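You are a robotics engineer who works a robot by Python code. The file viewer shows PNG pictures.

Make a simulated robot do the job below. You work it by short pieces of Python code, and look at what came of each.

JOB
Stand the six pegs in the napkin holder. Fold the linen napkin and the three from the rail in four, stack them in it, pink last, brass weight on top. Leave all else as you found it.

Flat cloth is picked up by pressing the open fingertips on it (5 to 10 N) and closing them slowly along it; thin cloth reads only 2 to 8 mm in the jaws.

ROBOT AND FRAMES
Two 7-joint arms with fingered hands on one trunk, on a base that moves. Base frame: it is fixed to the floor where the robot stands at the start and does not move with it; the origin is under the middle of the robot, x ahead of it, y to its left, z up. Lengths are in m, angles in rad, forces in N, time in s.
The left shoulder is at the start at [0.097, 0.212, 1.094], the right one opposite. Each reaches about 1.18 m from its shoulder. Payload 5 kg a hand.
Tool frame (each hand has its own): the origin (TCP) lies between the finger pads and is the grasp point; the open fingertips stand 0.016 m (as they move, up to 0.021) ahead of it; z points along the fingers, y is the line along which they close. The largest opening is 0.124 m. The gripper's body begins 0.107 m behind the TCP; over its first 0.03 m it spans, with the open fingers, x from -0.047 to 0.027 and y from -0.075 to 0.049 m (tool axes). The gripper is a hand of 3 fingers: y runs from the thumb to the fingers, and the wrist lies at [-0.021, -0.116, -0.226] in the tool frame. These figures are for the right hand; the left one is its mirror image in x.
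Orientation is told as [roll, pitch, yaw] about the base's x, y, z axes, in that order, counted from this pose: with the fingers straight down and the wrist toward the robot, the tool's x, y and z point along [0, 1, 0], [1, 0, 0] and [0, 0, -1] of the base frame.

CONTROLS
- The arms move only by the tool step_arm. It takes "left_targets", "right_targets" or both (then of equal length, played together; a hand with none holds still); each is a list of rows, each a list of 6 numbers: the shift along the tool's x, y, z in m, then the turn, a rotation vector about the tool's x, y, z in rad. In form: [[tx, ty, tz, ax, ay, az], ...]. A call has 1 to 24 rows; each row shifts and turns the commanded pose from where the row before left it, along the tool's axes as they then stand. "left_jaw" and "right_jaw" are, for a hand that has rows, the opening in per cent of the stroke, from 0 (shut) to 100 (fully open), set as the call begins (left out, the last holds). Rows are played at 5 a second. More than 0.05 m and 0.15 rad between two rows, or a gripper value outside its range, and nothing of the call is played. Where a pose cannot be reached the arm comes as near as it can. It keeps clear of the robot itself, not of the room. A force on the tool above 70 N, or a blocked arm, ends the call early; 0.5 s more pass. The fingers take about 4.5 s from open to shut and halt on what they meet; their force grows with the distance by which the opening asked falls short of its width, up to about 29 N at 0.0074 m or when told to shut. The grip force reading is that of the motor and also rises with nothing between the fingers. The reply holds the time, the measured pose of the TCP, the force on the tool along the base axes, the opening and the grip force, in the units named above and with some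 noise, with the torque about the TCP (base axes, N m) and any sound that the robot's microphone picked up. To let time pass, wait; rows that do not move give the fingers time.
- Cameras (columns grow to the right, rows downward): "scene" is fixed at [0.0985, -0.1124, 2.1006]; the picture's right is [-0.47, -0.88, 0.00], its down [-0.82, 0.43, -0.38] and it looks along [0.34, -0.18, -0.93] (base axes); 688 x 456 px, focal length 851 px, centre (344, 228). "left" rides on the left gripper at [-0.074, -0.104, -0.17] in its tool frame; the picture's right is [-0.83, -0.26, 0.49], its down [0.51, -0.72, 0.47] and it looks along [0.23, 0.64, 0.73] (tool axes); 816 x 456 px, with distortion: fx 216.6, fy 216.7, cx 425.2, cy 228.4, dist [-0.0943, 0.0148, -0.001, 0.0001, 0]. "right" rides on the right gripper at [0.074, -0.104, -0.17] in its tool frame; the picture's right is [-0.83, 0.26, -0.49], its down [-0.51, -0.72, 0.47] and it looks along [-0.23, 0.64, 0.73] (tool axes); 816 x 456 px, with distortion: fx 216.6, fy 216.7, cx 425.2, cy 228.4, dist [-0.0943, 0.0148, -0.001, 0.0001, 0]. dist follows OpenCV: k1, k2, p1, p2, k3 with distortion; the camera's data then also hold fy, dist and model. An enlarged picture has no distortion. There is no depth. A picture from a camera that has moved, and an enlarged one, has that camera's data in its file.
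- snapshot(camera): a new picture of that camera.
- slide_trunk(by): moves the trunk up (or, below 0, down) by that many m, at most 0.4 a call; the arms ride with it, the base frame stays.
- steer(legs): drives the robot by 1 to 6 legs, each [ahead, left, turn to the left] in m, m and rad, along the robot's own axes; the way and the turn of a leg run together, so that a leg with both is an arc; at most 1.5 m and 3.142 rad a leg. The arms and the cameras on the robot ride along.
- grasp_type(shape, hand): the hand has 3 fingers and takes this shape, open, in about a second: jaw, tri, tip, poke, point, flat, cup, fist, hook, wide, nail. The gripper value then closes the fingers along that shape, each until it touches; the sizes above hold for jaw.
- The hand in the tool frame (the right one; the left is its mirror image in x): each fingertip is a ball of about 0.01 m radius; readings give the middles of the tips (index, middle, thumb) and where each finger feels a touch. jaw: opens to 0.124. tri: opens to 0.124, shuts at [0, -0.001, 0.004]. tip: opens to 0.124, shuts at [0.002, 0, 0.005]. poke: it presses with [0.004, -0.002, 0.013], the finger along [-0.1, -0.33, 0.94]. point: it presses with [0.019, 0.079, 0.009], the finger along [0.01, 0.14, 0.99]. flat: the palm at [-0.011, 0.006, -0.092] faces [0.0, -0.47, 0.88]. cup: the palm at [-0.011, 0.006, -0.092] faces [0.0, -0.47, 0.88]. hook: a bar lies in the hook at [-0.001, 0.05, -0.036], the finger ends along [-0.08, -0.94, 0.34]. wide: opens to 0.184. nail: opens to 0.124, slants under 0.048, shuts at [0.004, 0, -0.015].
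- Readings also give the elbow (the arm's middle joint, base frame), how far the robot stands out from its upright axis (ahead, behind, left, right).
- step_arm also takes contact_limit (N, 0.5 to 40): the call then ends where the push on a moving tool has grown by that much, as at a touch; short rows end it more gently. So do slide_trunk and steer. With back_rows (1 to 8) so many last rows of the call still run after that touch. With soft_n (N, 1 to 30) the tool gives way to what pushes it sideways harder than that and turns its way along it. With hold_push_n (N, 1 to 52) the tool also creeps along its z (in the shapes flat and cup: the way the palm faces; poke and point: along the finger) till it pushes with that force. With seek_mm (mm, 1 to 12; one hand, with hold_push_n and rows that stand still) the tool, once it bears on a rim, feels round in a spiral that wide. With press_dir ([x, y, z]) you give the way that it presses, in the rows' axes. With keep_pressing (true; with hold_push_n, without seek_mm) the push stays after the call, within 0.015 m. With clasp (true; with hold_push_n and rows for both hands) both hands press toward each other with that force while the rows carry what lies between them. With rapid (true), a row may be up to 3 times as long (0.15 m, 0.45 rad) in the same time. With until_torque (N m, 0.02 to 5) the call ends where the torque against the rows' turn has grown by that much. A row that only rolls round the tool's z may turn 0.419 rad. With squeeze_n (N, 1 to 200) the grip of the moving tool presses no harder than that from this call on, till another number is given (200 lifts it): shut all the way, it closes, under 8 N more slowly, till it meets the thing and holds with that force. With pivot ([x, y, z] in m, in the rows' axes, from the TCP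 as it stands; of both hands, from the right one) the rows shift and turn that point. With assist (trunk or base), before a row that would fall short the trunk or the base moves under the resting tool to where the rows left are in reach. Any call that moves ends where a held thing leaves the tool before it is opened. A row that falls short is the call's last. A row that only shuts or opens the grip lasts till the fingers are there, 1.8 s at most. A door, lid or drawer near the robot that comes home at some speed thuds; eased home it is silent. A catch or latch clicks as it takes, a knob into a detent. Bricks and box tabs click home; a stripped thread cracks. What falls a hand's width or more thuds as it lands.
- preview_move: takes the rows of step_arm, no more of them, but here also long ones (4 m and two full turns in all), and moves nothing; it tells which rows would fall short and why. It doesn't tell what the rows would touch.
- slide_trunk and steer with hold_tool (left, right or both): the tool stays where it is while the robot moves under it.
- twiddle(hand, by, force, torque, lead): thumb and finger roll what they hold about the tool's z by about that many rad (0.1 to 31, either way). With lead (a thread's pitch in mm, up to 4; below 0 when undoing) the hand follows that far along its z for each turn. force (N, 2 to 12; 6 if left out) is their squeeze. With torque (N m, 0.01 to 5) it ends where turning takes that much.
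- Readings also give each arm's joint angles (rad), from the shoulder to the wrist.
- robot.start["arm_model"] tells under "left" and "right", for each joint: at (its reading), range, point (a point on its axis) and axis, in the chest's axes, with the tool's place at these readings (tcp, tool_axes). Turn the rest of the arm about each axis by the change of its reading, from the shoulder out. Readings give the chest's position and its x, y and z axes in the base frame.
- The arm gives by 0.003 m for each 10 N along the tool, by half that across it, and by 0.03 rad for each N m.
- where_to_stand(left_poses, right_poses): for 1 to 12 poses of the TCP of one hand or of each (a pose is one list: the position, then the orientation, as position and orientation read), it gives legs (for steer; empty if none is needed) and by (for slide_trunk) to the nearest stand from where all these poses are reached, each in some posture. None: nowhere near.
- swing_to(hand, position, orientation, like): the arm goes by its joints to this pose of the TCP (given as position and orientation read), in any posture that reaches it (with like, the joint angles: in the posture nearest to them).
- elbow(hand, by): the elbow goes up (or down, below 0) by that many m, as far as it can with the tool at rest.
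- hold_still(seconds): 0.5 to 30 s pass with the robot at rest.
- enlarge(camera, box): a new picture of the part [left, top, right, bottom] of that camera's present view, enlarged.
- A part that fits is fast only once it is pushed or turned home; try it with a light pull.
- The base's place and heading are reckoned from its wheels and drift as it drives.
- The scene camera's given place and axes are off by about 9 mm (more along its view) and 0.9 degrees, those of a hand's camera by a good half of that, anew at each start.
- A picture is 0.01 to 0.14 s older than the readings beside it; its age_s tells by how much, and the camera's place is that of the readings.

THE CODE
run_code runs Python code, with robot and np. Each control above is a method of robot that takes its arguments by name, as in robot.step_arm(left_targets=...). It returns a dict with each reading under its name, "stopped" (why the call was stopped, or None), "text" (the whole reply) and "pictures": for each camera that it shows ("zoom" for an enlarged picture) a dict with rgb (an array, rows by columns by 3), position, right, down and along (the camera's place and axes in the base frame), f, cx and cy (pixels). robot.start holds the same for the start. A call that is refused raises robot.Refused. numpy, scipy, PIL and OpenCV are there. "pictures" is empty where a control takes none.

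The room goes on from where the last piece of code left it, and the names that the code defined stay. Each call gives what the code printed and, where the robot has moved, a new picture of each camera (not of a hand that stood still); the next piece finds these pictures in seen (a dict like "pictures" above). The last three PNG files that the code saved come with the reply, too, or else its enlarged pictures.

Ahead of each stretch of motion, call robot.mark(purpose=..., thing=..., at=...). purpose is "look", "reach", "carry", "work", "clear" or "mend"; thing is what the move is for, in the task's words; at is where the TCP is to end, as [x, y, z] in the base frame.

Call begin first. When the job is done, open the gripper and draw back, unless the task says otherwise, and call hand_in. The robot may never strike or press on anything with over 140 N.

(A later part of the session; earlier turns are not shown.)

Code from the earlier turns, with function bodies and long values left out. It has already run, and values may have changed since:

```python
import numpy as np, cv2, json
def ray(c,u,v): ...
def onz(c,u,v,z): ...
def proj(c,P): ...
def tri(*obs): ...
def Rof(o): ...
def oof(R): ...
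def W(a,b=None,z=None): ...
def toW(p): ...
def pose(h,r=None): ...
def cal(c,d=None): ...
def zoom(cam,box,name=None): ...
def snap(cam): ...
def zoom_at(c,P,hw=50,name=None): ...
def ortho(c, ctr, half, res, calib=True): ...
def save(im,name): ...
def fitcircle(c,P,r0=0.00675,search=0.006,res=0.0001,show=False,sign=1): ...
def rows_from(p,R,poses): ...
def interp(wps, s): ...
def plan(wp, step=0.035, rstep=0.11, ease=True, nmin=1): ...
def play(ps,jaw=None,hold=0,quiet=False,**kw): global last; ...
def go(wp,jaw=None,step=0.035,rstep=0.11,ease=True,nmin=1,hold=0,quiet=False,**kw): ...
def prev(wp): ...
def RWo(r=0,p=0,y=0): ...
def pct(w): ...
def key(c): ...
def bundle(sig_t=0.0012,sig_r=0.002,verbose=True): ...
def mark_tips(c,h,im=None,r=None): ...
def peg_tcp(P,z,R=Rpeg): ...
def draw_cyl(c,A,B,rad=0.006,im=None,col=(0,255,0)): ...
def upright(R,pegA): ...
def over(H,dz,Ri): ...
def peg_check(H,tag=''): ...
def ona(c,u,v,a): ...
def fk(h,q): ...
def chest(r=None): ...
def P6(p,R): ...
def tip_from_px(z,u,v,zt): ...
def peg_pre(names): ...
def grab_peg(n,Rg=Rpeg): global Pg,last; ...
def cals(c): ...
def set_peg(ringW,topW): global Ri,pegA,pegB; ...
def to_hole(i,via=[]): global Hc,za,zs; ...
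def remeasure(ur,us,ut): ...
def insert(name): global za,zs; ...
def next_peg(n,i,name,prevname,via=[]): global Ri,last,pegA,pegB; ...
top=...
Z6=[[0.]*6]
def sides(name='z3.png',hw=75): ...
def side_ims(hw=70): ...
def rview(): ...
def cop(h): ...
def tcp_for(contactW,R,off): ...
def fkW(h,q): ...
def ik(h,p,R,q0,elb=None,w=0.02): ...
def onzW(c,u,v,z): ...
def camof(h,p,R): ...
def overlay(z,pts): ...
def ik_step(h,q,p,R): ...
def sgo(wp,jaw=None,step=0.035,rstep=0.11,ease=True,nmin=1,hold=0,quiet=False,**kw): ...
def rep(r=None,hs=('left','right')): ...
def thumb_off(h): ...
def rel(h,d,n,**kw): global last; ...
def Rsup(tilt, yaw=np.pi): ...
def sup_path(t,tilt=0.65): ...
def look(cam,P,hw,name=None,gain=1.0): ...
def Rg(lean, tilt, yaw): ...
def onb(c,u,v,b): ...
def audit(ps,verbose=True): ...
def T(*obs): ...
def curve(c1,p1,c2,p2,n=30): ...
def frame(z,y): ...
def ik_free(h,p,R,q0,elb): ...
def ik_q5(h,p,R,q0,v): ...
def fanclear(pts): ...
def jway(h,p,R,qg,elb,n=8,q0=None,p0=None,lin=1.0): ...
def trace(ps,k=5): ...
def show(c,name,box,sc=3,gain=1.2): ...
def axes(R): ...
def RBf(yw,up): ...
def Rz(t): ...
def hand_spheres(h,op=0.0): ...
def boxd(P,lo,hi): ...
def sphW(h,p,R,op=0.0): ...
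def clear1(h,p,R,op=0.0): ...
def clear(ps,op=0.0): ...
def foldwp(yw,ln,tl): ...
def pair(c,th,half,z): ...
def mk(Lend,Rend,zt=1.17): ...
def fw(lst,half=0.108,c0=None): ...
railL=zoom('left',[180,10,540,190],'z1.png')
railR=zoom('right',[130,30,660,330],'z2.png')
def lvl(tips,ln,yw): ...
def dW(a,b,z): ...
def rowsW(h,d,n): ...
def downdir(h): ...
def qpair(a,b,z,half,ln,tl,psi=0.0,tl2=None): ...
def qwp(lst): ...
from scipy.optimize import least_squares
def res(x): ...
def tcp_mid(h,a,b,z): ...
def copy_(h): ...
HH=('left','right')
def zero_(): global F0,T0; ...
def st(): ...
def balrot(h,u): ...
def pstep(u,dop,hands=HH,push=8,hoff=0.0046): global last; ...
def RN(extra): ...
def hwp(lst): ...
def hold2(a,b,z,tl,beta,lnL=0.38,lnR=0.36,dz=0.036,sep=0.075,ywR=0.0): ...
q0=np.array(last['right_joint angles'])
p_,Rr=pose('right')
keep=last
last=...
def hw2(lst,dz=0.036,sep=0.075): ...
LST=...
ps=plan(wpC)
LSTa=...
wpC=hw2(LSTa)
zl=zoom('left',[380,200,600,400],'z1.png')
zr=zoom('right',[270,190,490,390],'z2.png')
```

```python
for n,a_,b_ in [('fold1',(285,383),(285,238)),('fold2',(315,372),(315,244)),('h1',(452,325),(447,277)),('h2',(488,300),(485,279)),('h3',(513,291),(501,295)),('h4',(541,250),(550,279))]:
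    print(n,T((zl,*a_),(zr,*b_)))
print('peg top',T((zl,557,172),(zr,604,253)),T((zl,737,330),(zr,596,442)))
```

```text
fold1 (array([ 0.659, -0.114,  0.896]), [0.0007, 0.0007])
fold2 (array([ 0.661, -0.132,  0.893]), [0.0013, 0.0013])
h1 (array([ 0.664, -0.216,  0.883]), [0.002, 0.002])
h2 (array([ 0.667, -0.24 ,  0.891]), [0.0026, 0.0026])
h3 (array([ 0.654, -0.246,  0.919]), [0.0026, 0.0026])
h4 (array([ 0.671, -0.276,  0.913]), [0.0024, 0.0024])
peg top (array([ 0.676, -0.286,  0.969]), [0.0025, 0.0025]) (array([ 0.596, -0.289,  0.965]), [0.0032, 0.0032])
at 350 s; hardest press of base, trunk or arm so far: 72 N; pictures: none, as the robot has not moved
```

```python
LSTb=[(0.715,-0.144,1.047,0,(-0.3,0.35,0),(0.24,0.0,-0.1)),(0.735,-0.144,1.044,0,(-0.3,0.35,0),(0.24,0.0,-0.1))]
LSTc=[(0.70,-0.144,1.028,0.05,(-0.3,0.36,0),(0.24,0.0,-0.1)),(0.655,-0.145,0.995,0.25,(-0.28,0.42,0),(0.22,0.05,-0.12)),(0.605,-0.146,0.948,0.7,(-0.27,0.5,0),(0.2,0.12,-0.15)),(0.578,-0.147,0.917,1.25,(-0.27,0.55,0),(0.2,0.22,-0.15))]
clear(plan(hw2(LSTb+LSTc)))
sgo(hw2(LSTb),nmin=5,hold=1)
sgo(hw2(LSTc),nmin=14,step=0.02)
print(last['left_gripper_force'],last['right_gripper_force'],last['left_opening'])
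zl=zoom('left',[380,170,640,400],'z1.png'); zr=zoom('right',[240,160,500,390],'z2.png'); zs=zoom('scene',[320,110,520,310],'z3.png')
```

```text
clear left peg 0.009@8 wall 0.020@8 wt 0.028@8 iron 0.320@8 board 0.021@8 rail 0.118@1 cab 0.150@1 back 0.172@1 n 9
clear right peg 0.018@2 wall 0.023@8 wt 0.113@8 iron 0.445@8 board 0.013@8 rail 0.101@1 cab 0.117@0 back 0.153@1 n 9
hands apart 0.011@6
audit left fan 0.514 cab 0.050 limit 0.38 elbow end [0.52 0.38 1.29] q [ 1.65 -0.02 -1.75  1.53  0.38 -1.24  1.92]
audit right fan 0.051 cab 0.102 limit 0.68 elbow end [ 0.22 -0.45  1.33] q [ 1.65  1.28 -1.69  1.75  1.23 -0.71  0.81]
l W [ 0.735 -0.143  1.044] rpy [-0.295 -0.349 -0.006] F [-0.3 -0.7 -0.7] Tb -0.08 open 0.0008 g 13.4 elb [0.52 0.38 1.29] t 351.3
r W [ 0.735 -0.219  1.008] rpy [ 0.241  0.024 -0.103] F [-0.1  0.6  0.3] Tb -0.03 open 0.0 g 28.9 elb [ 0.22 -0.45  1.33] t 351.3
audit left fan 0.422 cab 0.051 limit 0.28 elbow end [0.49 0.33 1.19] q [ 1.47 -0.12 -2.01  1.69 -0.01 -1.59  2.18]
audit right fan 0.028 cab 0.108 limit 0.48 elbow end [ 0.12 -0.48  1.32] q [ 1.35  1.47 -1.72  2.03  0.25 -0.5   1.61]
l W [ 0.579 -0.148  0.916] rpy [-0.272 -0.553  0.005] F [ 0.3 -0.4  0.1] Tb -0.02 open 0.0008 g 13.6 elb [0.42 0.37 1.06] t 355.0
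r W [ 0.612 -0.222  0.906] rpy [ 0.232 -0.183 -0.147] F [-0.4  0.2  0.9] Tb -0.04 open 0.0 g 29.5 elb [ 0.12 -0.48  1.32] t 355.0
13.6 29.5 0.0008
at 355 s; hardest press of base, trunk or arm so far: 72 N; pictures: scene, right, left, z1.png, z2.png, z3.png
```

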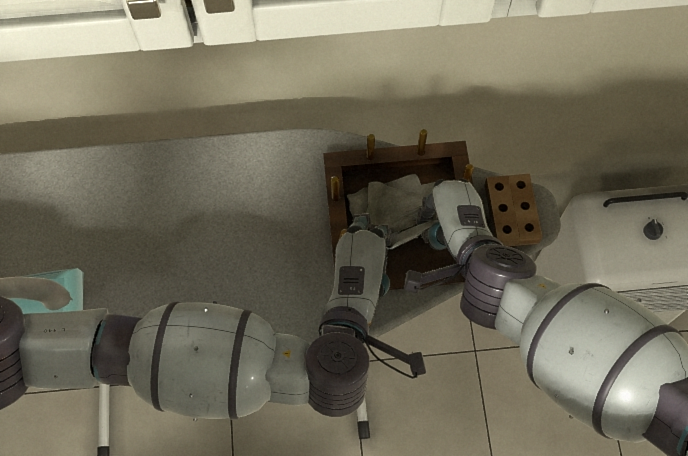

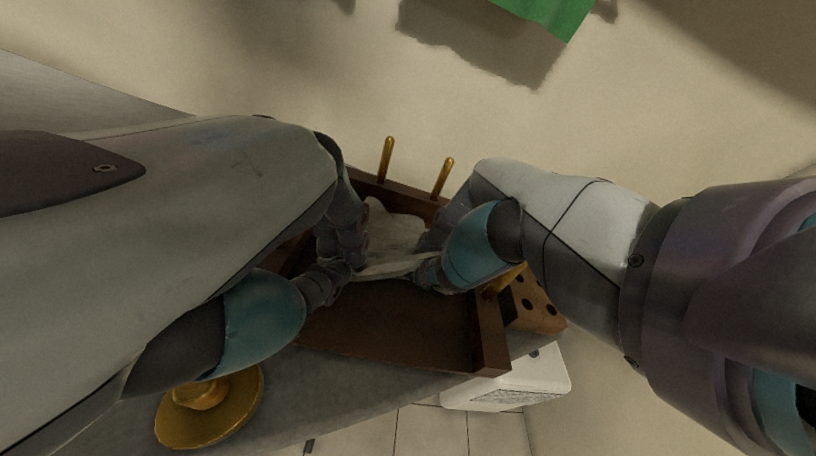

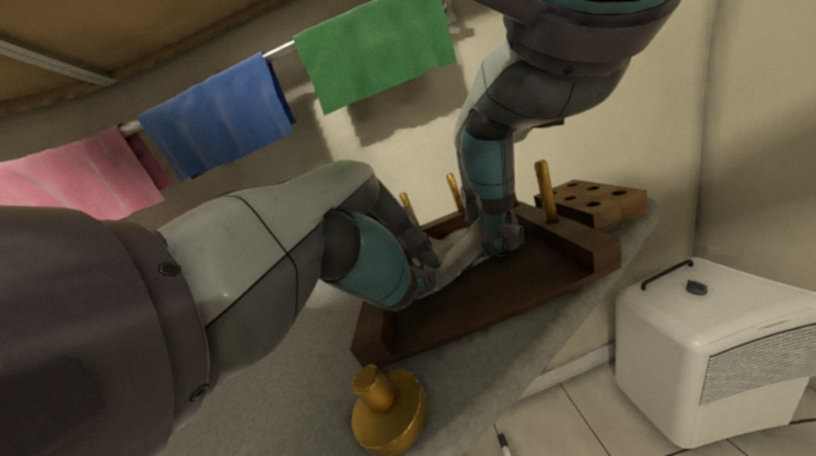

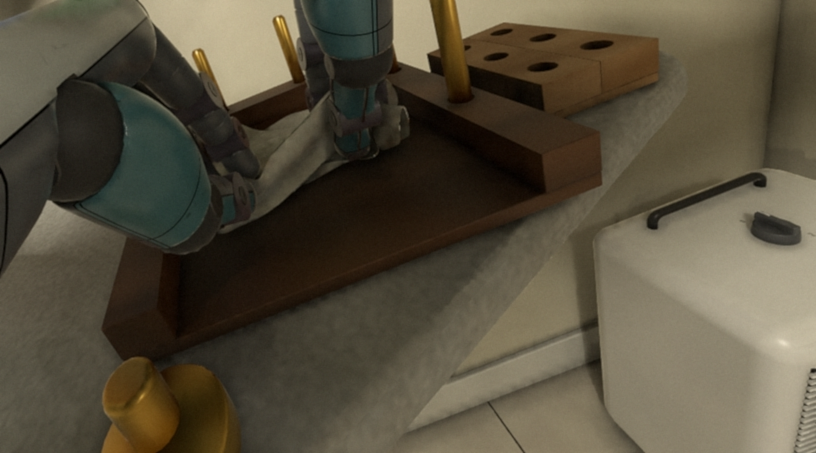

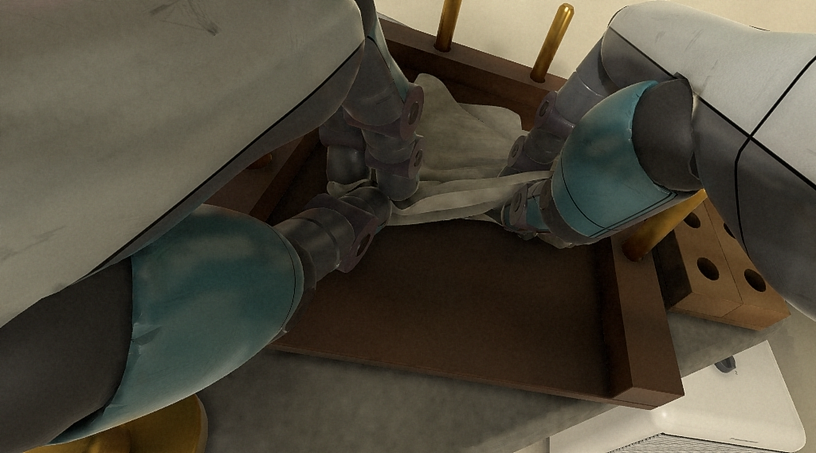

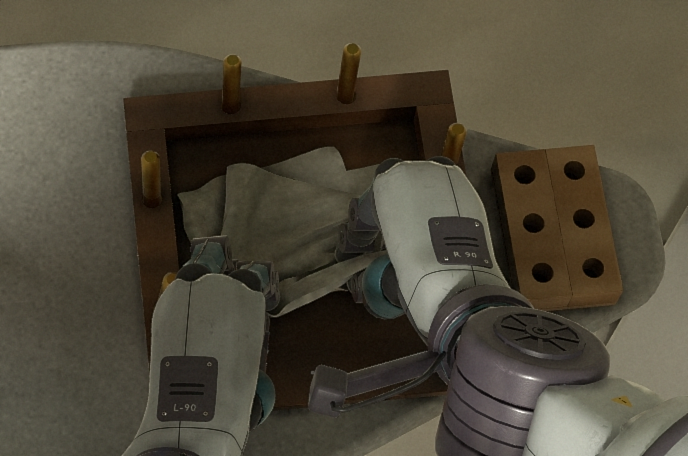

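```python
robot.mark(purpose='clear',thing='linen napkin in the holder',at=list(W(0.53,-0.22,0.98)))
L=lambda a,b,z,*o:(W(a,b,z),Rg(*o))
wp={'left':[L(0.578,-0.148,0.921,-0.27,0.55,0),L(0.573,-0.148,0.927,-0.27,0.53,0)],'right':[L(0.612,-0.222,0.91,0.2,0.22,-0.15),L(0.603,-0.222,0.918,0.2,0.2,-0.15)]}
wp2={'left':[L(0.555,-0.146,0.94,-0.27,0.5,0),L(0.53,-0.14,0.965,-0.28,0.45,0),L(0.52,-0.11,1.02,-0.3,0.35,0)],'right':[L(0.57,-0.222,0.921,0.2,0.18,-0.15),L(0.535,-0.222,0.927,0.2,0.15,-0.15),L(0.525,-0.22,0.99,0.22,0.1,-0.1)]}
ps=plan({h:wp[h]+wp2[h] for h in HH}); clear(ps,0.04); audit(ps)
go(wp,jaw={'left':pct(0.032),'right':pct(0.045)},nmin=7,ease=False)
sgo(wp2,nmin=9)
zl=zoom('left',[380,170,640,400],'z1.png'); zr=zoom('right',[240,130,500,360],'z2.png'); zs=zoom('scene',[320,110,520,310],'z3.png')
```

```text
clear left peg 0.016@0 wall 0.029@0 wt 0.029@0 iron 0.325@0 board 0.020@0 rail 0.321@5 cab 0.233@5 back 0.325@0 n 6
clear right peg 0.021@2 wall 0.026@0 wt 0.086@2 iron 0.449@0 board 0.021@0 rail 0.275@0 cab 0.241@5 back 0.283@0 n 6
hands apart 0.010@2
audit left fan 0.413 cab 0.253 limit 0.28 elbow end [0.44 0.4  1.08] q [ 1.17  0.03 -1.53  2.   -0.05 -1.73  1.69]
audit right fan 0.031 cab 0.234 limit 0.27 elbow end [ 0.03 -0.48  1.36] q [ 1.39  1.69 -1.61  2.25  0.75 -0.57  1.16]
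l W [ 0.572 -0.147  0.927] rpy [-0.269 -0.527  0.004] F [ 0.2 -0.  -0.7] Tb -0.10 open 0.0332 g 0.1 elb [0.43 0.37 1.07] t 356.9
r W [ 0.603 -0.222  0.917] rpy [ 0.225 -0.171 -0.147] F [ 0.2  0.3 -0.5] Tb -0.04 open 0.0445 g 0.0 elb [ 0.11 -0.48  1.32] t 356.9
audit left fan 0.413 cab 0.255 limit 0.28 elbow end [0.44 0.4  1.08] q [ 1.17  0.03 -1.52  2.   -0.05 -1.72  1.68]
audit right fan 0.032 cab 0.234 limit 0.27 elbow end [ 0.03 -0.48  1.36] q [ 1.37  1.69 -1.6   2.25  0.75 -0.57  1.16]
l W [ 0.52  -0.109  1.02 ] rpy [-0.297 -0.349 -0.006] F [ 0.4  0.1 -0.1] Tb 0.01 open 0.0332 g 0.0 elb [0.44 0.4  1.08] t 359.2
r W [ 0.525 -0.22   0.99 ] rpy [ 0.229 -0.079 -0.103] F [ 0.   0.2 -0.3] Tb -0.02 open 0.0445 g 0.1 elb [ 0.03 -0.48  1.36] t 359.2
at 359 s; hardest press of base, trunk or arm so far: 72 N; pictures: scene, right, left, z1.png, z2.png, z3.png
```

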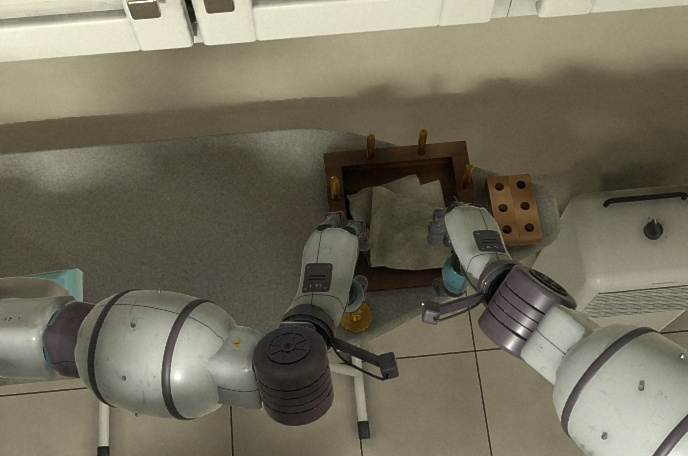

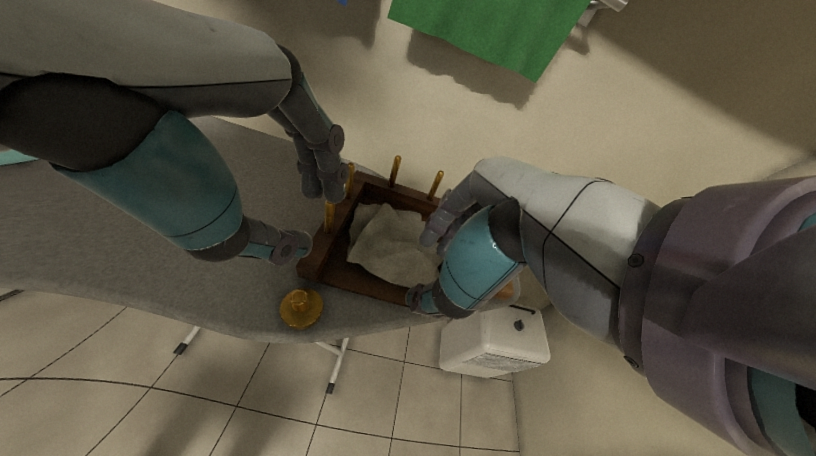

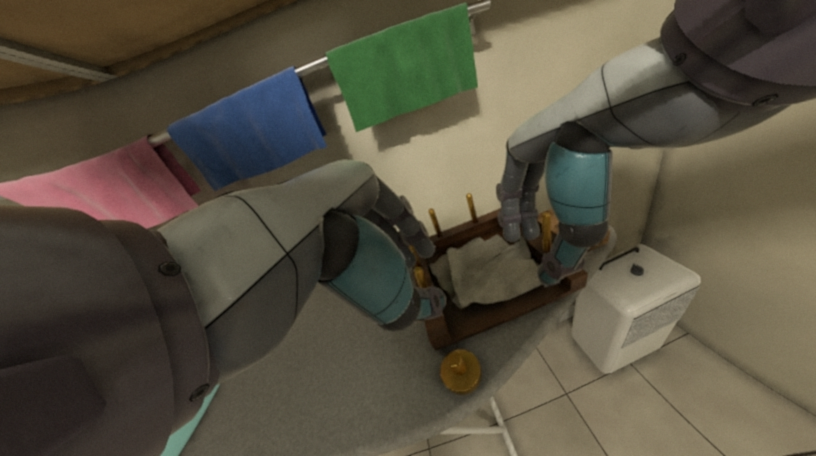

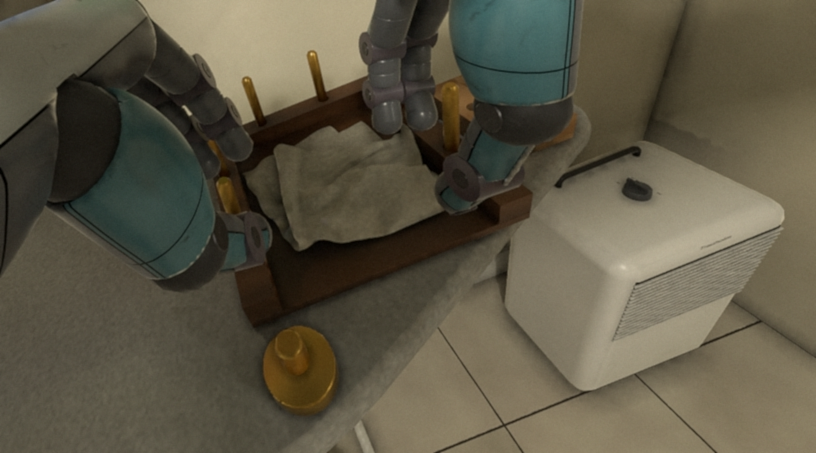

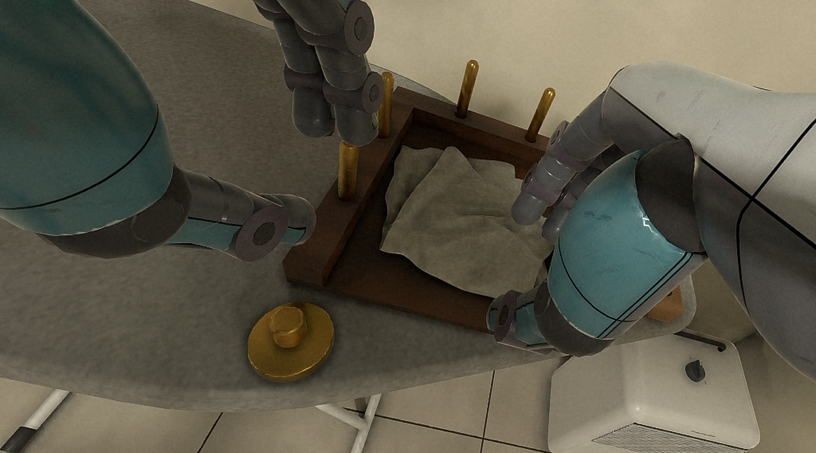

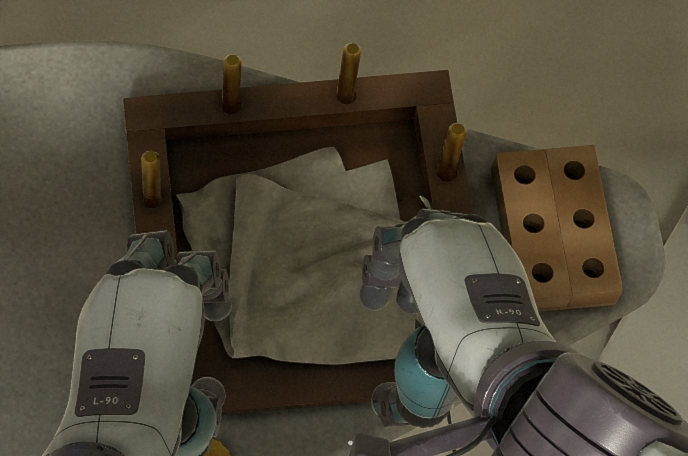

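```python
top('scene',(0.625,-0.19),(0.13,0.13),z=0.892,res=0.00035,name='z1.png',gain=1.7); top('left',(0.625,-0.19),(0.13,0.13),z=0.892,res=0.00035,name='z2.png',gain=1.7); top('right',(0.625,-0.19),(0.13,0.13),z=0.892,res=0.00035,name='z3.png',gain=1.9)
grL=zoom('left',[300,0,520,140]); grR=zoom('right',[370,0,640,110])
```

```text
at 359 s; hardest press of base, trunk or arm so far: 72 N; pictures: z1.png, z2.png, z3.png
```

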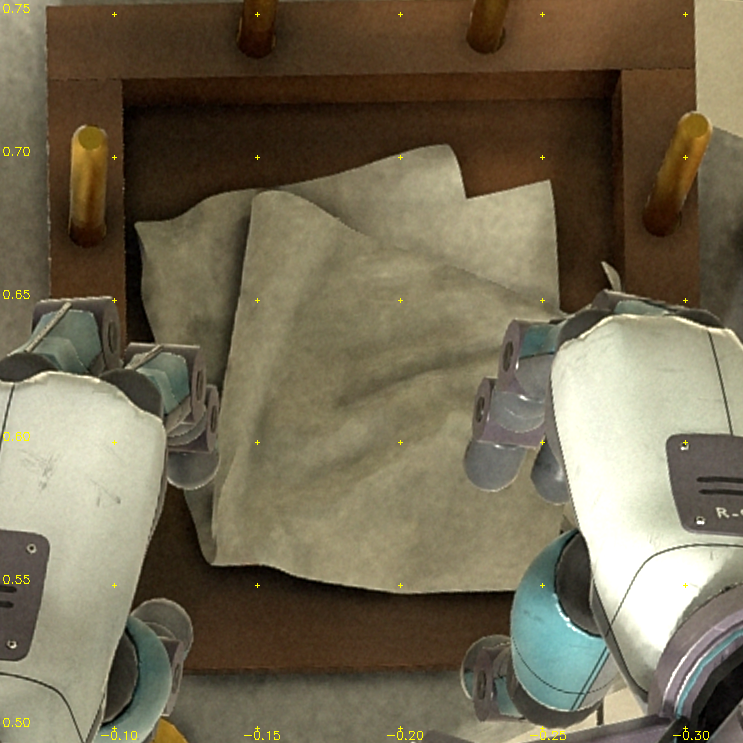

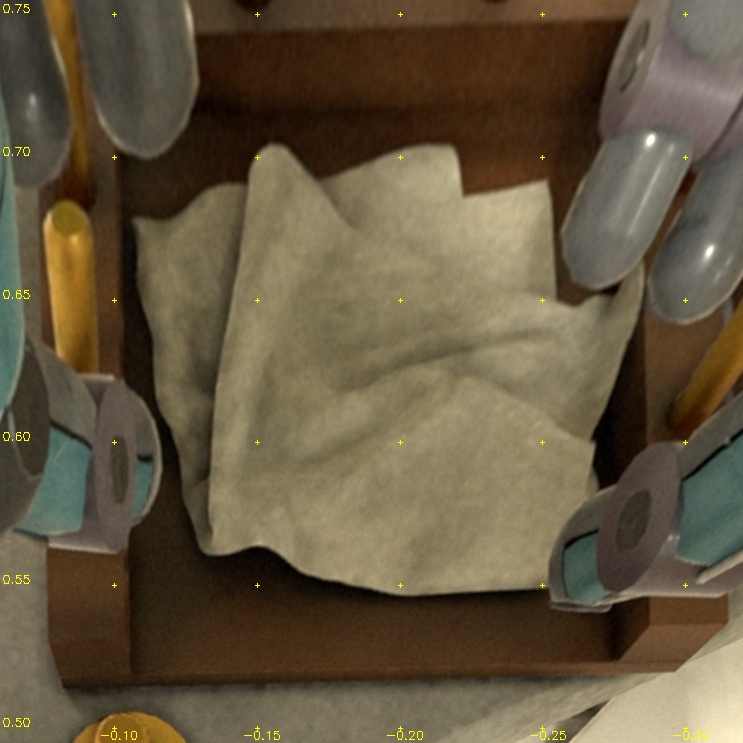

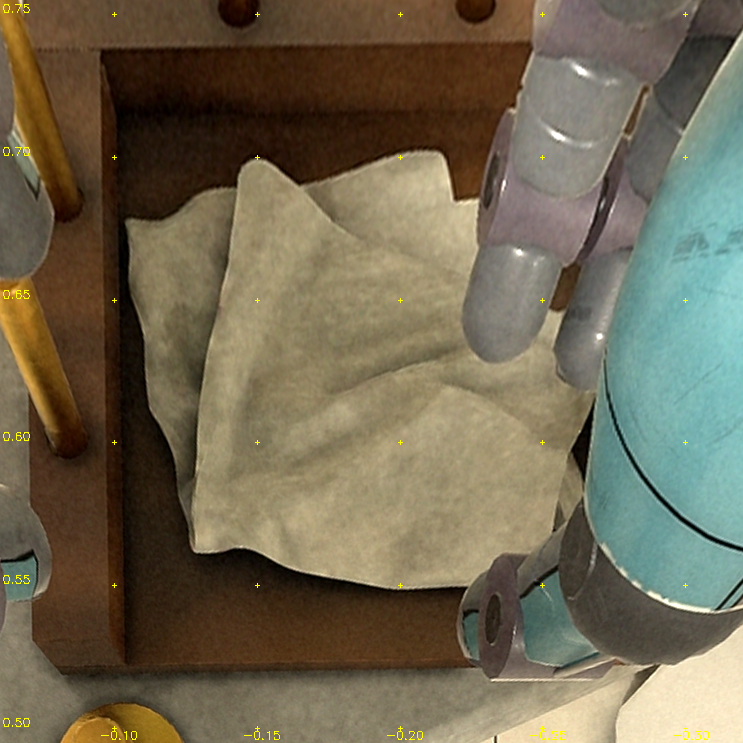

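```python
tR=np.array(last['right_fingertips']); print(tR)
RS=Rg(0.04,-0.2,0.0)
offS=RS@((tR[0]+tR[1])/2)
ZF=0.884
pc=W(0.662,-0.171,ZF+0.0105+0.006)-offS; print(toW(pc),toW(pc+RS@tR[2]))
wp={'right':[(W(0.59,-0.19,0.975),Rg(0.1,-0.1,0)),(pc+dW(0,0,0.018),RS)],'left':[L(0.53,0.0,1.07,-0.6,0.2,0),L(0.55,0.12,1.10,-0.9,0.1,0)]}
ps=plan(wp); audit(ps); clear(ps,0.045)
clear({'right':[(pc,RS),(pc+dW(0.004,0.03,0),RS)]},0.045)
```

```text
[[ 0.01   0.032  0.005]
 [-0.015  0.032  0.005]
 [-0.001 -0.033  0.004]]
[ 0.632 -0.168  0.912] [ 0.599 -0.169  0.914]
audit right fan 0.032 cab 0.156 limit 0.28 elbow end [ 0.22 -0.45  1.29] q [ 1.39  1.27 -1.51  1.94  1.03 -0.97  0.86]
audit left fan 0.466 cab 0.196 limit 0.15 elbow end [0.32 0.73 1.11] q [ 1.01  0.76 -1.12  2.36  0.37 -0.95  1.82]
clear right peg 0.030@8 wall 0.044@8 wt 0.103@6 iron 0.391@8 board 0.031@8 rail 0.206@7 cab 0.162@4 back 0.226@8 n 9
clear left peg 0.059@0 wall 0.101@0 wt 0.087@0 iron 0.130@8 board 0.125@0 rail 0.246@8 cab 0.180@8 back 0.330@8 n 9
hands apart 0.036@0
clear right peg 0.023@1 wall 0.015@1 wt 0.095@1 iron 0.358@1 board 0.013@0 rail 0.218@1 cab 0.190@1 back 0.222@1 n 2
at 359 s; hardest press of base, trunk or arm so far: 72 N; pictures: none, as the robot has not moved
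```

```python
robot.mark(purpose='work',thing='linen napkin, smooth the top half square',at=list(pc+dW(0.004,0.03,0)))
sgo(wp,nmin=8)
def stroke(h,d,down=0.03,push=3,n=7):
    global last
    last=robot.step_arm(**{h+'_targets':rowsW(h,(0,0,-down),10)},contact_limit=1.8)
    print(last['stopped'],toW(pose(h)[0]),last[h+'_contact_force'])
    last=robot.step_arm(**{h+'_targets':Z6*2+rowsW(h,d,n)},hold_push_n=push,press_dir=downdir(h))
    print(last['stopped'],toW(pose(h)[0]),last[h+'_contact_force'])
    last=robot.step_arm(**{h+'_targets':rowsW(h,(0,0,0.03),3)})
stroke('right',(0.003,0.03,0))
def hv():
    top('scene',(0.625,-0.19),(0.13,0.13),z=0.892,res=0.00035,name='z1.png',gain=1.7); top('left',(0.625,-0.19),(0.13,0.13),z=0.892,res=0.00035,name='z2.png',gain=1.7); top('right',(0.625,-0.19),(0.13,0.13),z=0.892,res=0.00035,name='z3.png',gain=1.9)
hv()
```

```text
audit right fan 0.032 cab 0.156 limit 0.28 elbow end [ 0.22 -0.45  1.29] q [ 1.39  1.27 -1.51  1.94  1.03 -0.97  0.86]
audit left fan 0.466 cab 0.196 limit 0.15 elbow end [0.32 0.73 1.11] q [ 1.01  0.76 -1.12  2.36  0.37 -0.95  1.82]
r W [ 0.632 -0.168  0.93 ] rpy [ 0.041  0.201 -0.   ] F [ 0.1  0.3 -0.9] Tb -0.04 open 0.0445 g 0.1 elb [ 0.22 -0.45  1.3 ] t 361.4
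l W [0.55 0.12 1.1 ] rpy [-0.901 -0.1   -0.   ] F [-0.2  0.2  0.2] Tb -0.05 open 0.0332 g 0.0 elb [0.32 0.73 1.11] t 361.4
stopped in row 10 (right hand): the force on the tool changed by as much as was asked; the commanded pose now lies on the row's line, as far along as the tool got [ 0.633 -0.168  0.907] [-0.5, 0.6, 1.7]
None [ 0.635 -0.139  0.906] [-0.6, -1.4, 2.8]
at 367 s; hardest press of base, trunk or arm so far: 72 N; pictures: scene, right, left, z1.png, z2.png, z3.png
```

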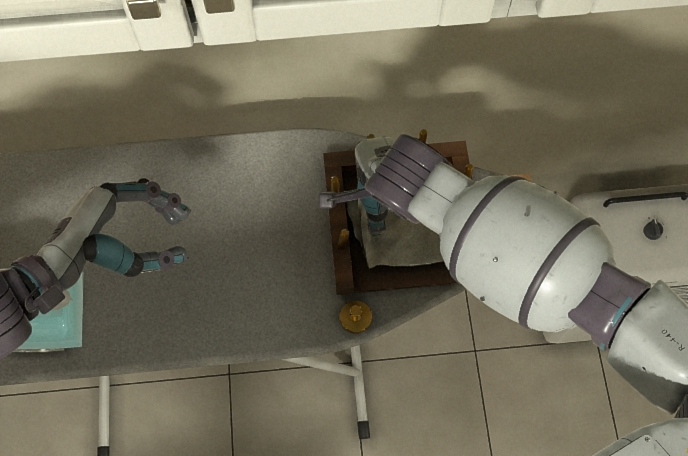

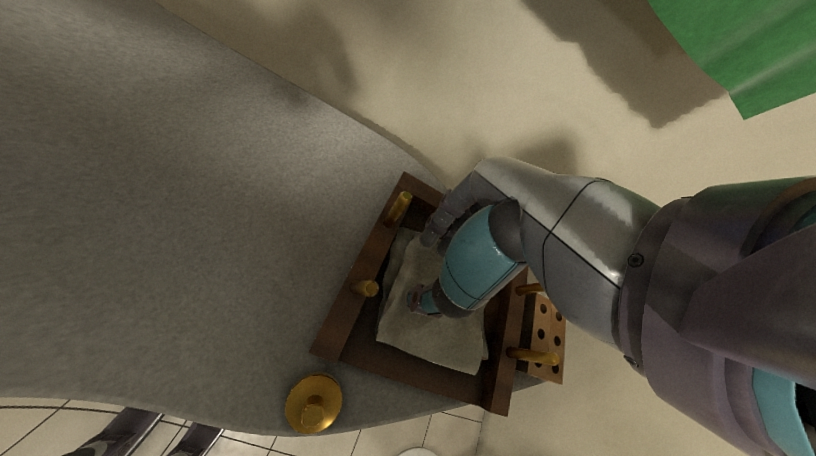

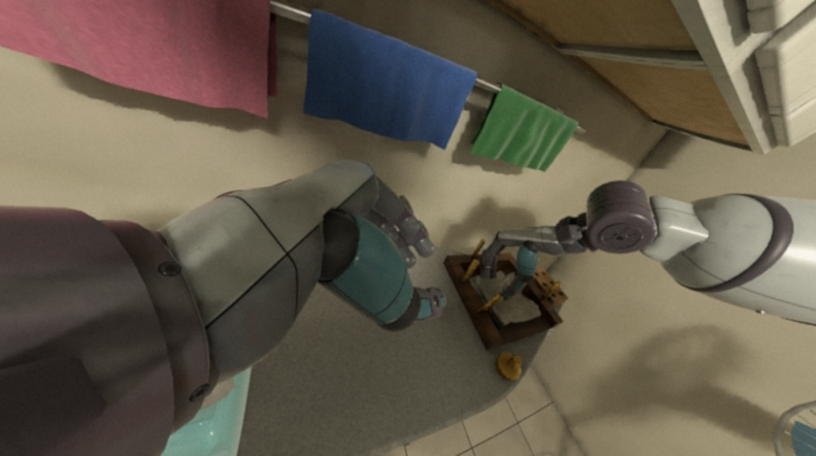

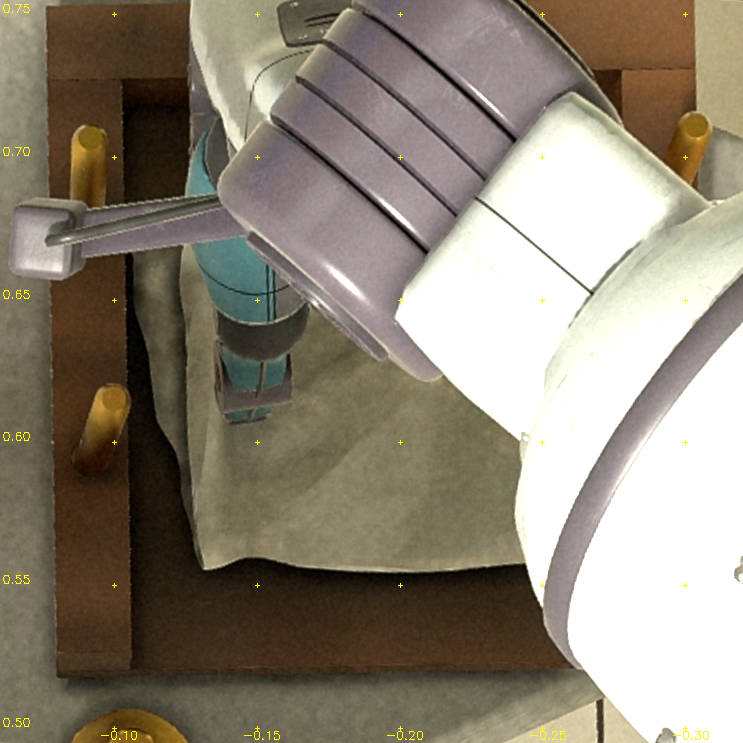

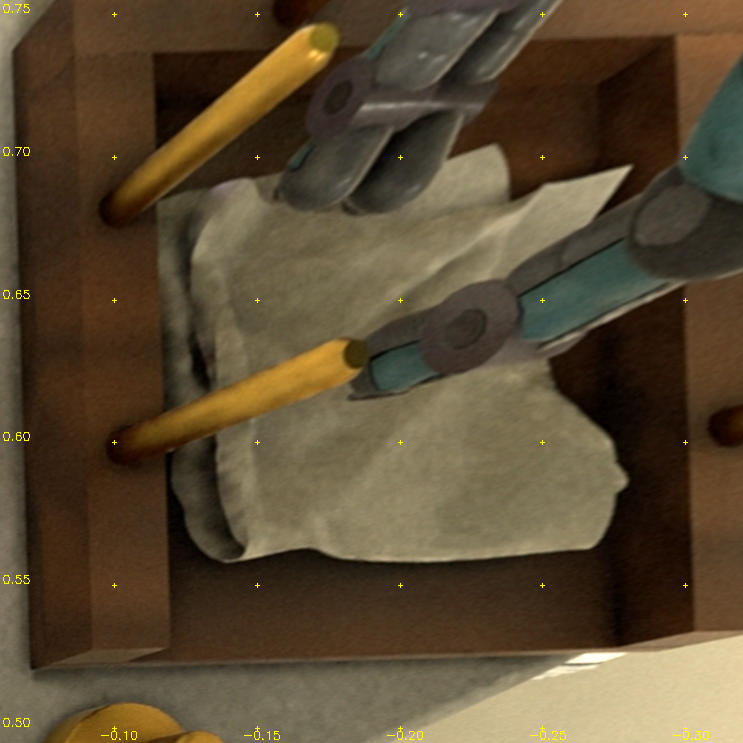

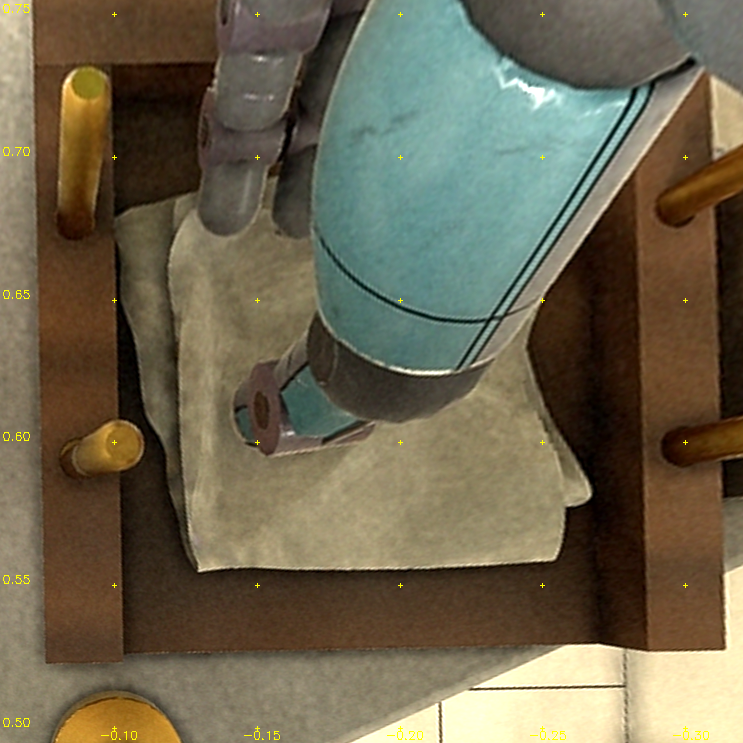

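```python
for n,a_,b_ in [('green L top',(785,87),(490,130)),('blue R top',(692,108),(423,154)),('blue L top',(362,178),(124,264)),('pink R top',(311,187),(70,284)),('pink R front',(384,358),(205,388)),('pink R back',(384,321),(202,356)),('blue L front',(421,335),(240,361))]:
    print(n,T((railL,*a_),(railR,*b_)))
za_=zoom('left',[420,40,600,185],'z1.png'); zb_=zoom('left',[230,0,490,160],'z2.png')
save(grL['rgb'],'z3.png')
```

```text
green L top (array([ 0.797, -0.061,  1.285]), [0.0013, 0.0013])
blue R top (array([ 0.803, -0.008,  1.284]), [0.0011, 0.0011])
blue L top (array([0.834, 0.249, 1.275]), [0.0024, 0.0024])
pink R top (array([0.835, 0.296, 1.275]), [0.0032, 0.0032])
pink R front (array([0.822, 0.306, 1.125]), [0.0017, 0.0017])
pink R back (array([0.848, 0.3  , 1.151]), [0.0033, 0.0033])
blue L front (array([0.827, 0.255, 1.142]), [0.0031, 0.0031])
at 367 s; hardest press of base, trunk or arm so far: 72 N; pictures: z1.png, z2.png, z3.png
```

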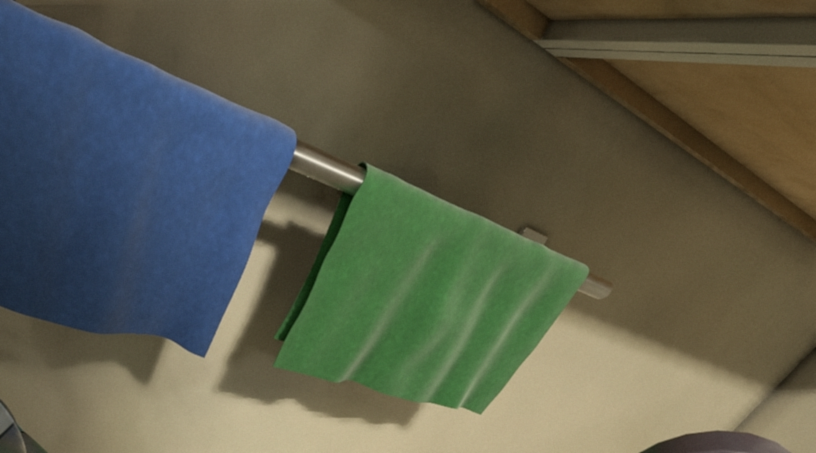

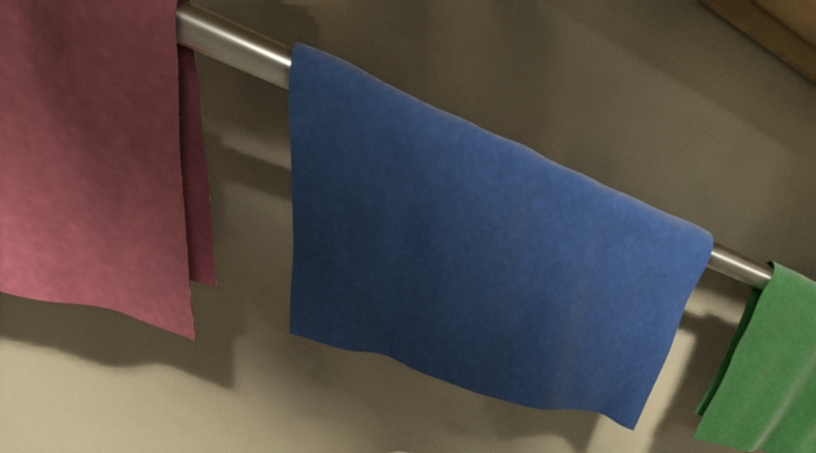

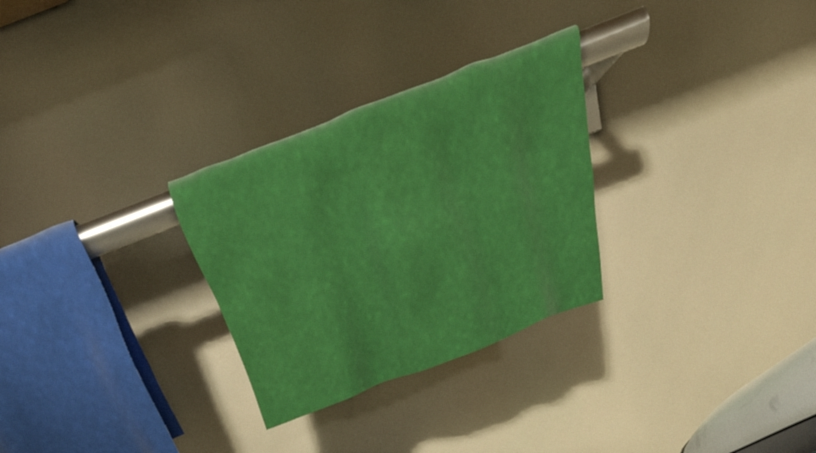

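```python
def railfit(obs,r=None):
    Ls=[]
    for c,pts,sg in obs:
        for u,v in pts:
            P=ona(c,u,v,0.84); C=toW(np.array(c['position'])); d=(P-C)[[0,2]]; d/=np.linalg.norm(d); n=np.array([-d[1],d[0]])
            Ls.append((C[[0,2]],n,sg))
    f=lambda x:[(x[:2]-C)@n+sg*(x[2] if r is None else r) for C,n,sg in Ls]
    s=least_squares(f,[0.84,1.265,0.0125]); return s.x,np.round(s.fun,4)
RO=[(za_,[(300,141),(360,168)],1),(za_,[(290,170),(352,193)],-1),(grL,[(80,228),(168,195)],1),(grL,[(92,257),(176,226)],-1),(railL,[(695,112),(780,96)],1),(railL,[(697,139),(776,124)],-1),(railR,[(428,155),(488,134)],1),(railR,[(430,173),(492,151)],-1)]
print(railfit(RO))
print('edge',ona(za_,362,185,0.829),ona(grL,175,212,0.829),'front corner',T((za_,275,365),(grL,267,429)),'right',ona(grL,581,50,0.829),T((za_,481,414),(grL,603,298)))
RA=np.array([0.843,1.265])
TL=1.1; RR=Rg(-0.5,TL,0); app=np.array([np.sin(TL),0,-np.cos(TL)])
def rail_tcp(R,b,depth,thumb=np.array([0,-0.0,0.004])): return W(*(np.array([RA[0],b,RA[1]])+app*depth))-R@thumb
g=rail_tcp(RR,-0.084,0.004); pre=rail_tcp(RR,-0.084,-0.06); print(toW(g),toW(pre))
wp={'right':[(W(0.63,-0.13,1.03),Rg(0.0,0.1,0)),(W(0.68,-0.10,1.19),Rg(-0.25,0.7,0)),(W(0.745,-0.085,1.285),Rg(-0.45,1.05,0)),(pre,RR),(g,RR)]}
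ps=plan(wp); audit(ps); clear(ps,0.048); trace(ps,3)
```

```text
(array([0.83 , 1.268, 0.007]), array([-0.   , -0.001,  0.001, -0.001,  0.   ,  0.001, -0.   ,  0.   , -0.002, -0.001, -0.001, -0.001,  0.001,  0.002,  0.001,  0.001]))
edge [ 0.829 -0.072  1.268] [ 0.829 -0.067  1.266] front corner (array([ 0.824, -0.064,  1.141]), [0.0007, 0.0007]) right [ 0.829 -0.33   1.269] (array([ 0.835, -0.322,  1.142]), [0.0006, 0.0006])
[ 0.843 -0.082  1.265] [ 0.786 -0.082  1.294]
audit right fan 0.039 cab 0.011 limit 0.14 elbow end [ 0.36 -0.36  1.27] q [ 1.51  0.92 -1.45  1.98 -0.42 -1.47  1.4 ]
clear right peg 0.021@0 wall 0.035@0 wt 0.107@0 iron 0.316@15 board 0.055@0 rail 0.011@16 cab -0.004@13 back 0.063@16 n 17
r [ 0.63 -0.14  0.95] [ 1.43  1.25 -1.53  2.01  0.95 -1.01  0.96] [[0.23, -0.45, 1.29], [0.55, -0.17, 1.19]]
r [ 0.64 -0.13  1.05] [ 1.46  1.35 -1.47  2.23  0.63 -1.03  1.16] [[0.19, -0.46, 1.32], [0.48, -0.14, 1.25]]
r [ 0.66 -0.11  1.12] [ 1.47  1.32 -1.44  2.34  0.29 -1.19  1.31] [[0.2, -0.46, 1.31], [0.46, -0.1, 1.28]]
r [ 0.69 -0.1   1.2 ] [ 1.49  1.23 -1.43  2.37 -0.01 -1.36  1.36] [[0.24, -0.44, 1.31], [0.45, -0.06, 1.29]]
r [ 0.74 -0.09  1.28] [ 1.52  1.08 -1.43  2.27 -0.29 -1.54  1.35] [[0.3, -0.41, 1.29], [0.5, -0.01, 1.29]]
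r [ 0.83 -0.08  1.27] [ 1.52  0.94 -1.45  2.02 -0.41 -1.49  1.38] [[0.35, -0.37, 1.28], [0.59, 0.01, 1.26]]
r [ 0.84 -0.08  1.26] [ 1.51  0.92 -1.45  1.98 -0.42 -1.47  1.4 ] [[0.36, -0.36, 1.27], [0.61, 0.01, 1.26]]
at 367 s; hardest press of base, trunk or arm so far: 72 N; pictures: none, as the robot has not moved
```

```python
RA=np.array([0.832,1.268]); TL=1.2; RR=Rg(-0.5,TL,0); app=np.array([np.sin(TL),0,-np.cos(TL)])
g=rail_tcp(RR,-0.088,0.004); pre=rail_tcp(RR,-0.088,-0.055)+dW(0,0,-0.008); print(toW(g),toW(pre))
wp={'right':[(W(0.63,-0.13,1.03),Rg(0.0,0.1,0)),(W(0.68,-0.105,1.17),Rg(-0.25,0.7,0)),(W(0.74,-0.09,1.26),Rg(-0.45,1.1,0)),(pre,RR)]}
ps=plan({'right':wp['right']+[(g,RR)]}); clear(ps,0.048)
robot.mark(purpose='reach',thing='green napkin, left end of its fold on the rail',at=list(g))
sgo(wp,nmin=16)
zr=zoom('right',[300,150,520,340],'z1.png'); zl=zoom('left',[430,50,580,170],'z2.png')
```

```text
[ 0.832 -0.086  1.268] [ 0.777 -0.086  1.281]
clear right peg 0.021@0 wall 0.035@0 wt 0.107@0 iron 0.302@13 board 0.055@0 rail 0.010@16 cab 0.020@14 back 0.077@16 n 17
audit right fan 0.039 cab 0.029 limit 0.14 elbow end [ 0.33 -0.38  1.27] q [ 1.47  0.99 -1.45  2.14 -0.54 -1.57  1.42]
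r W [ 0.779 -0.085  1.282] rpy [-0.501 -1.199  0.005] F [ 1.   0.2 -0.4] Tb -0.11 open 0.0454 g 0.0 elb [ 0.33 -0.38  1.27] t 370.9
at 371 s; hardest press of base, trunk or arm so far: 72 N; pictures: scene, right, z1.png, z2.png
```

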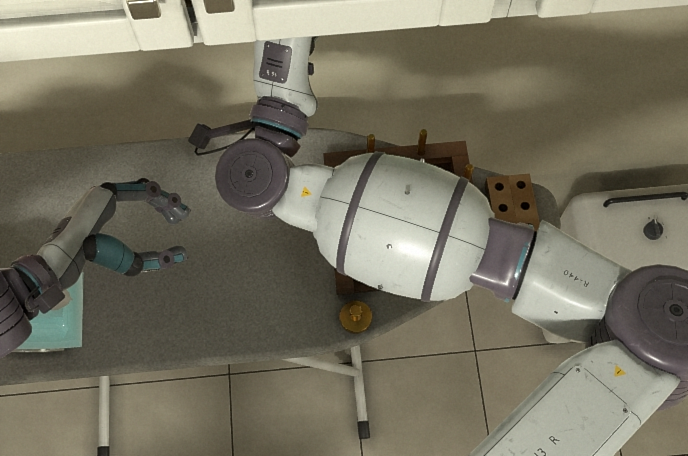

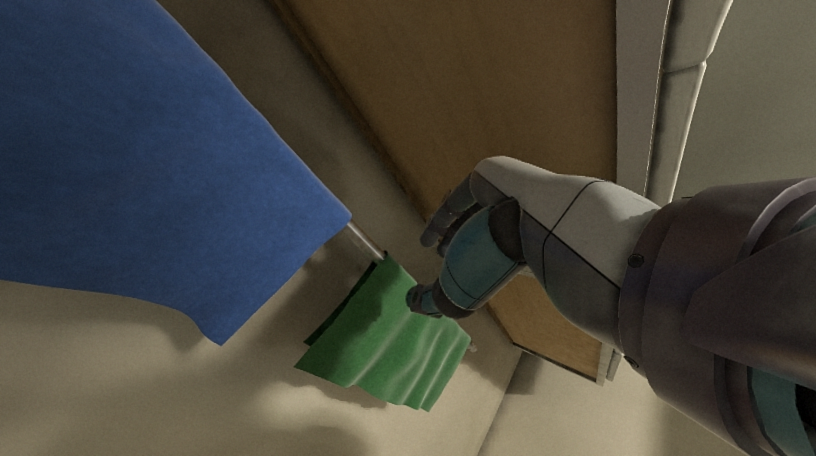

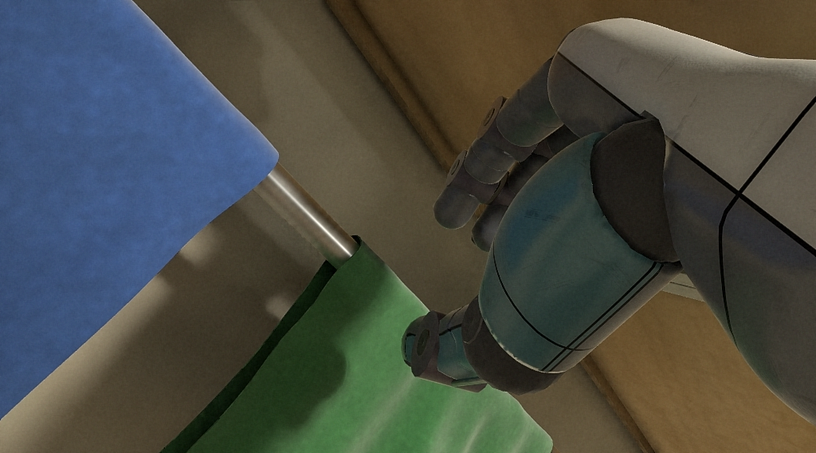

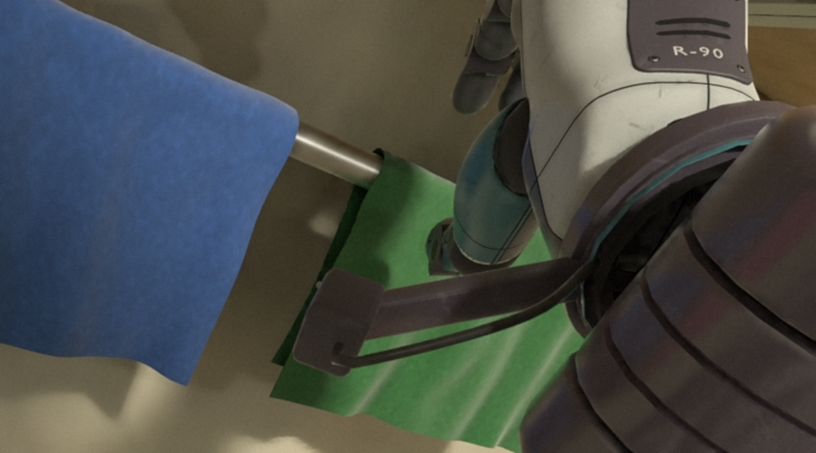

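```python
zr2=zoom('right',[335,205,405,275],'z1.png'); zr3=zoom('right',[280,240,400,380],'z2.png')
print(toW(np.array(zr2['position'])))
print(railfit(RO+[(zr,[(279,164),(353,238)],1),(zr,[(257,187),(330,262)],-1)]))
print('green top',T((zr,359,236),(zl,379,149)))
```

```text
[0.634 0.06  1.227]
(array([0.831, 1.268, 0.007]), array([-0.   , -0.001,  0.001, -0.001, -0.   ,  0.   , -0.001, -0.   , -0.002, -0.001, -0.001, -0.001,  0.001,  0.002,  0.001,  0.001,  0.001,  0.   , -0.   ,
        0.002]))
green top (array([ 0.844, -0.077,  1.281]), [0.0008, 0.0008])
at 371 s; hardest press of base, trunk or arm so far: 72 N; pictures: z1.png, z2.png
```

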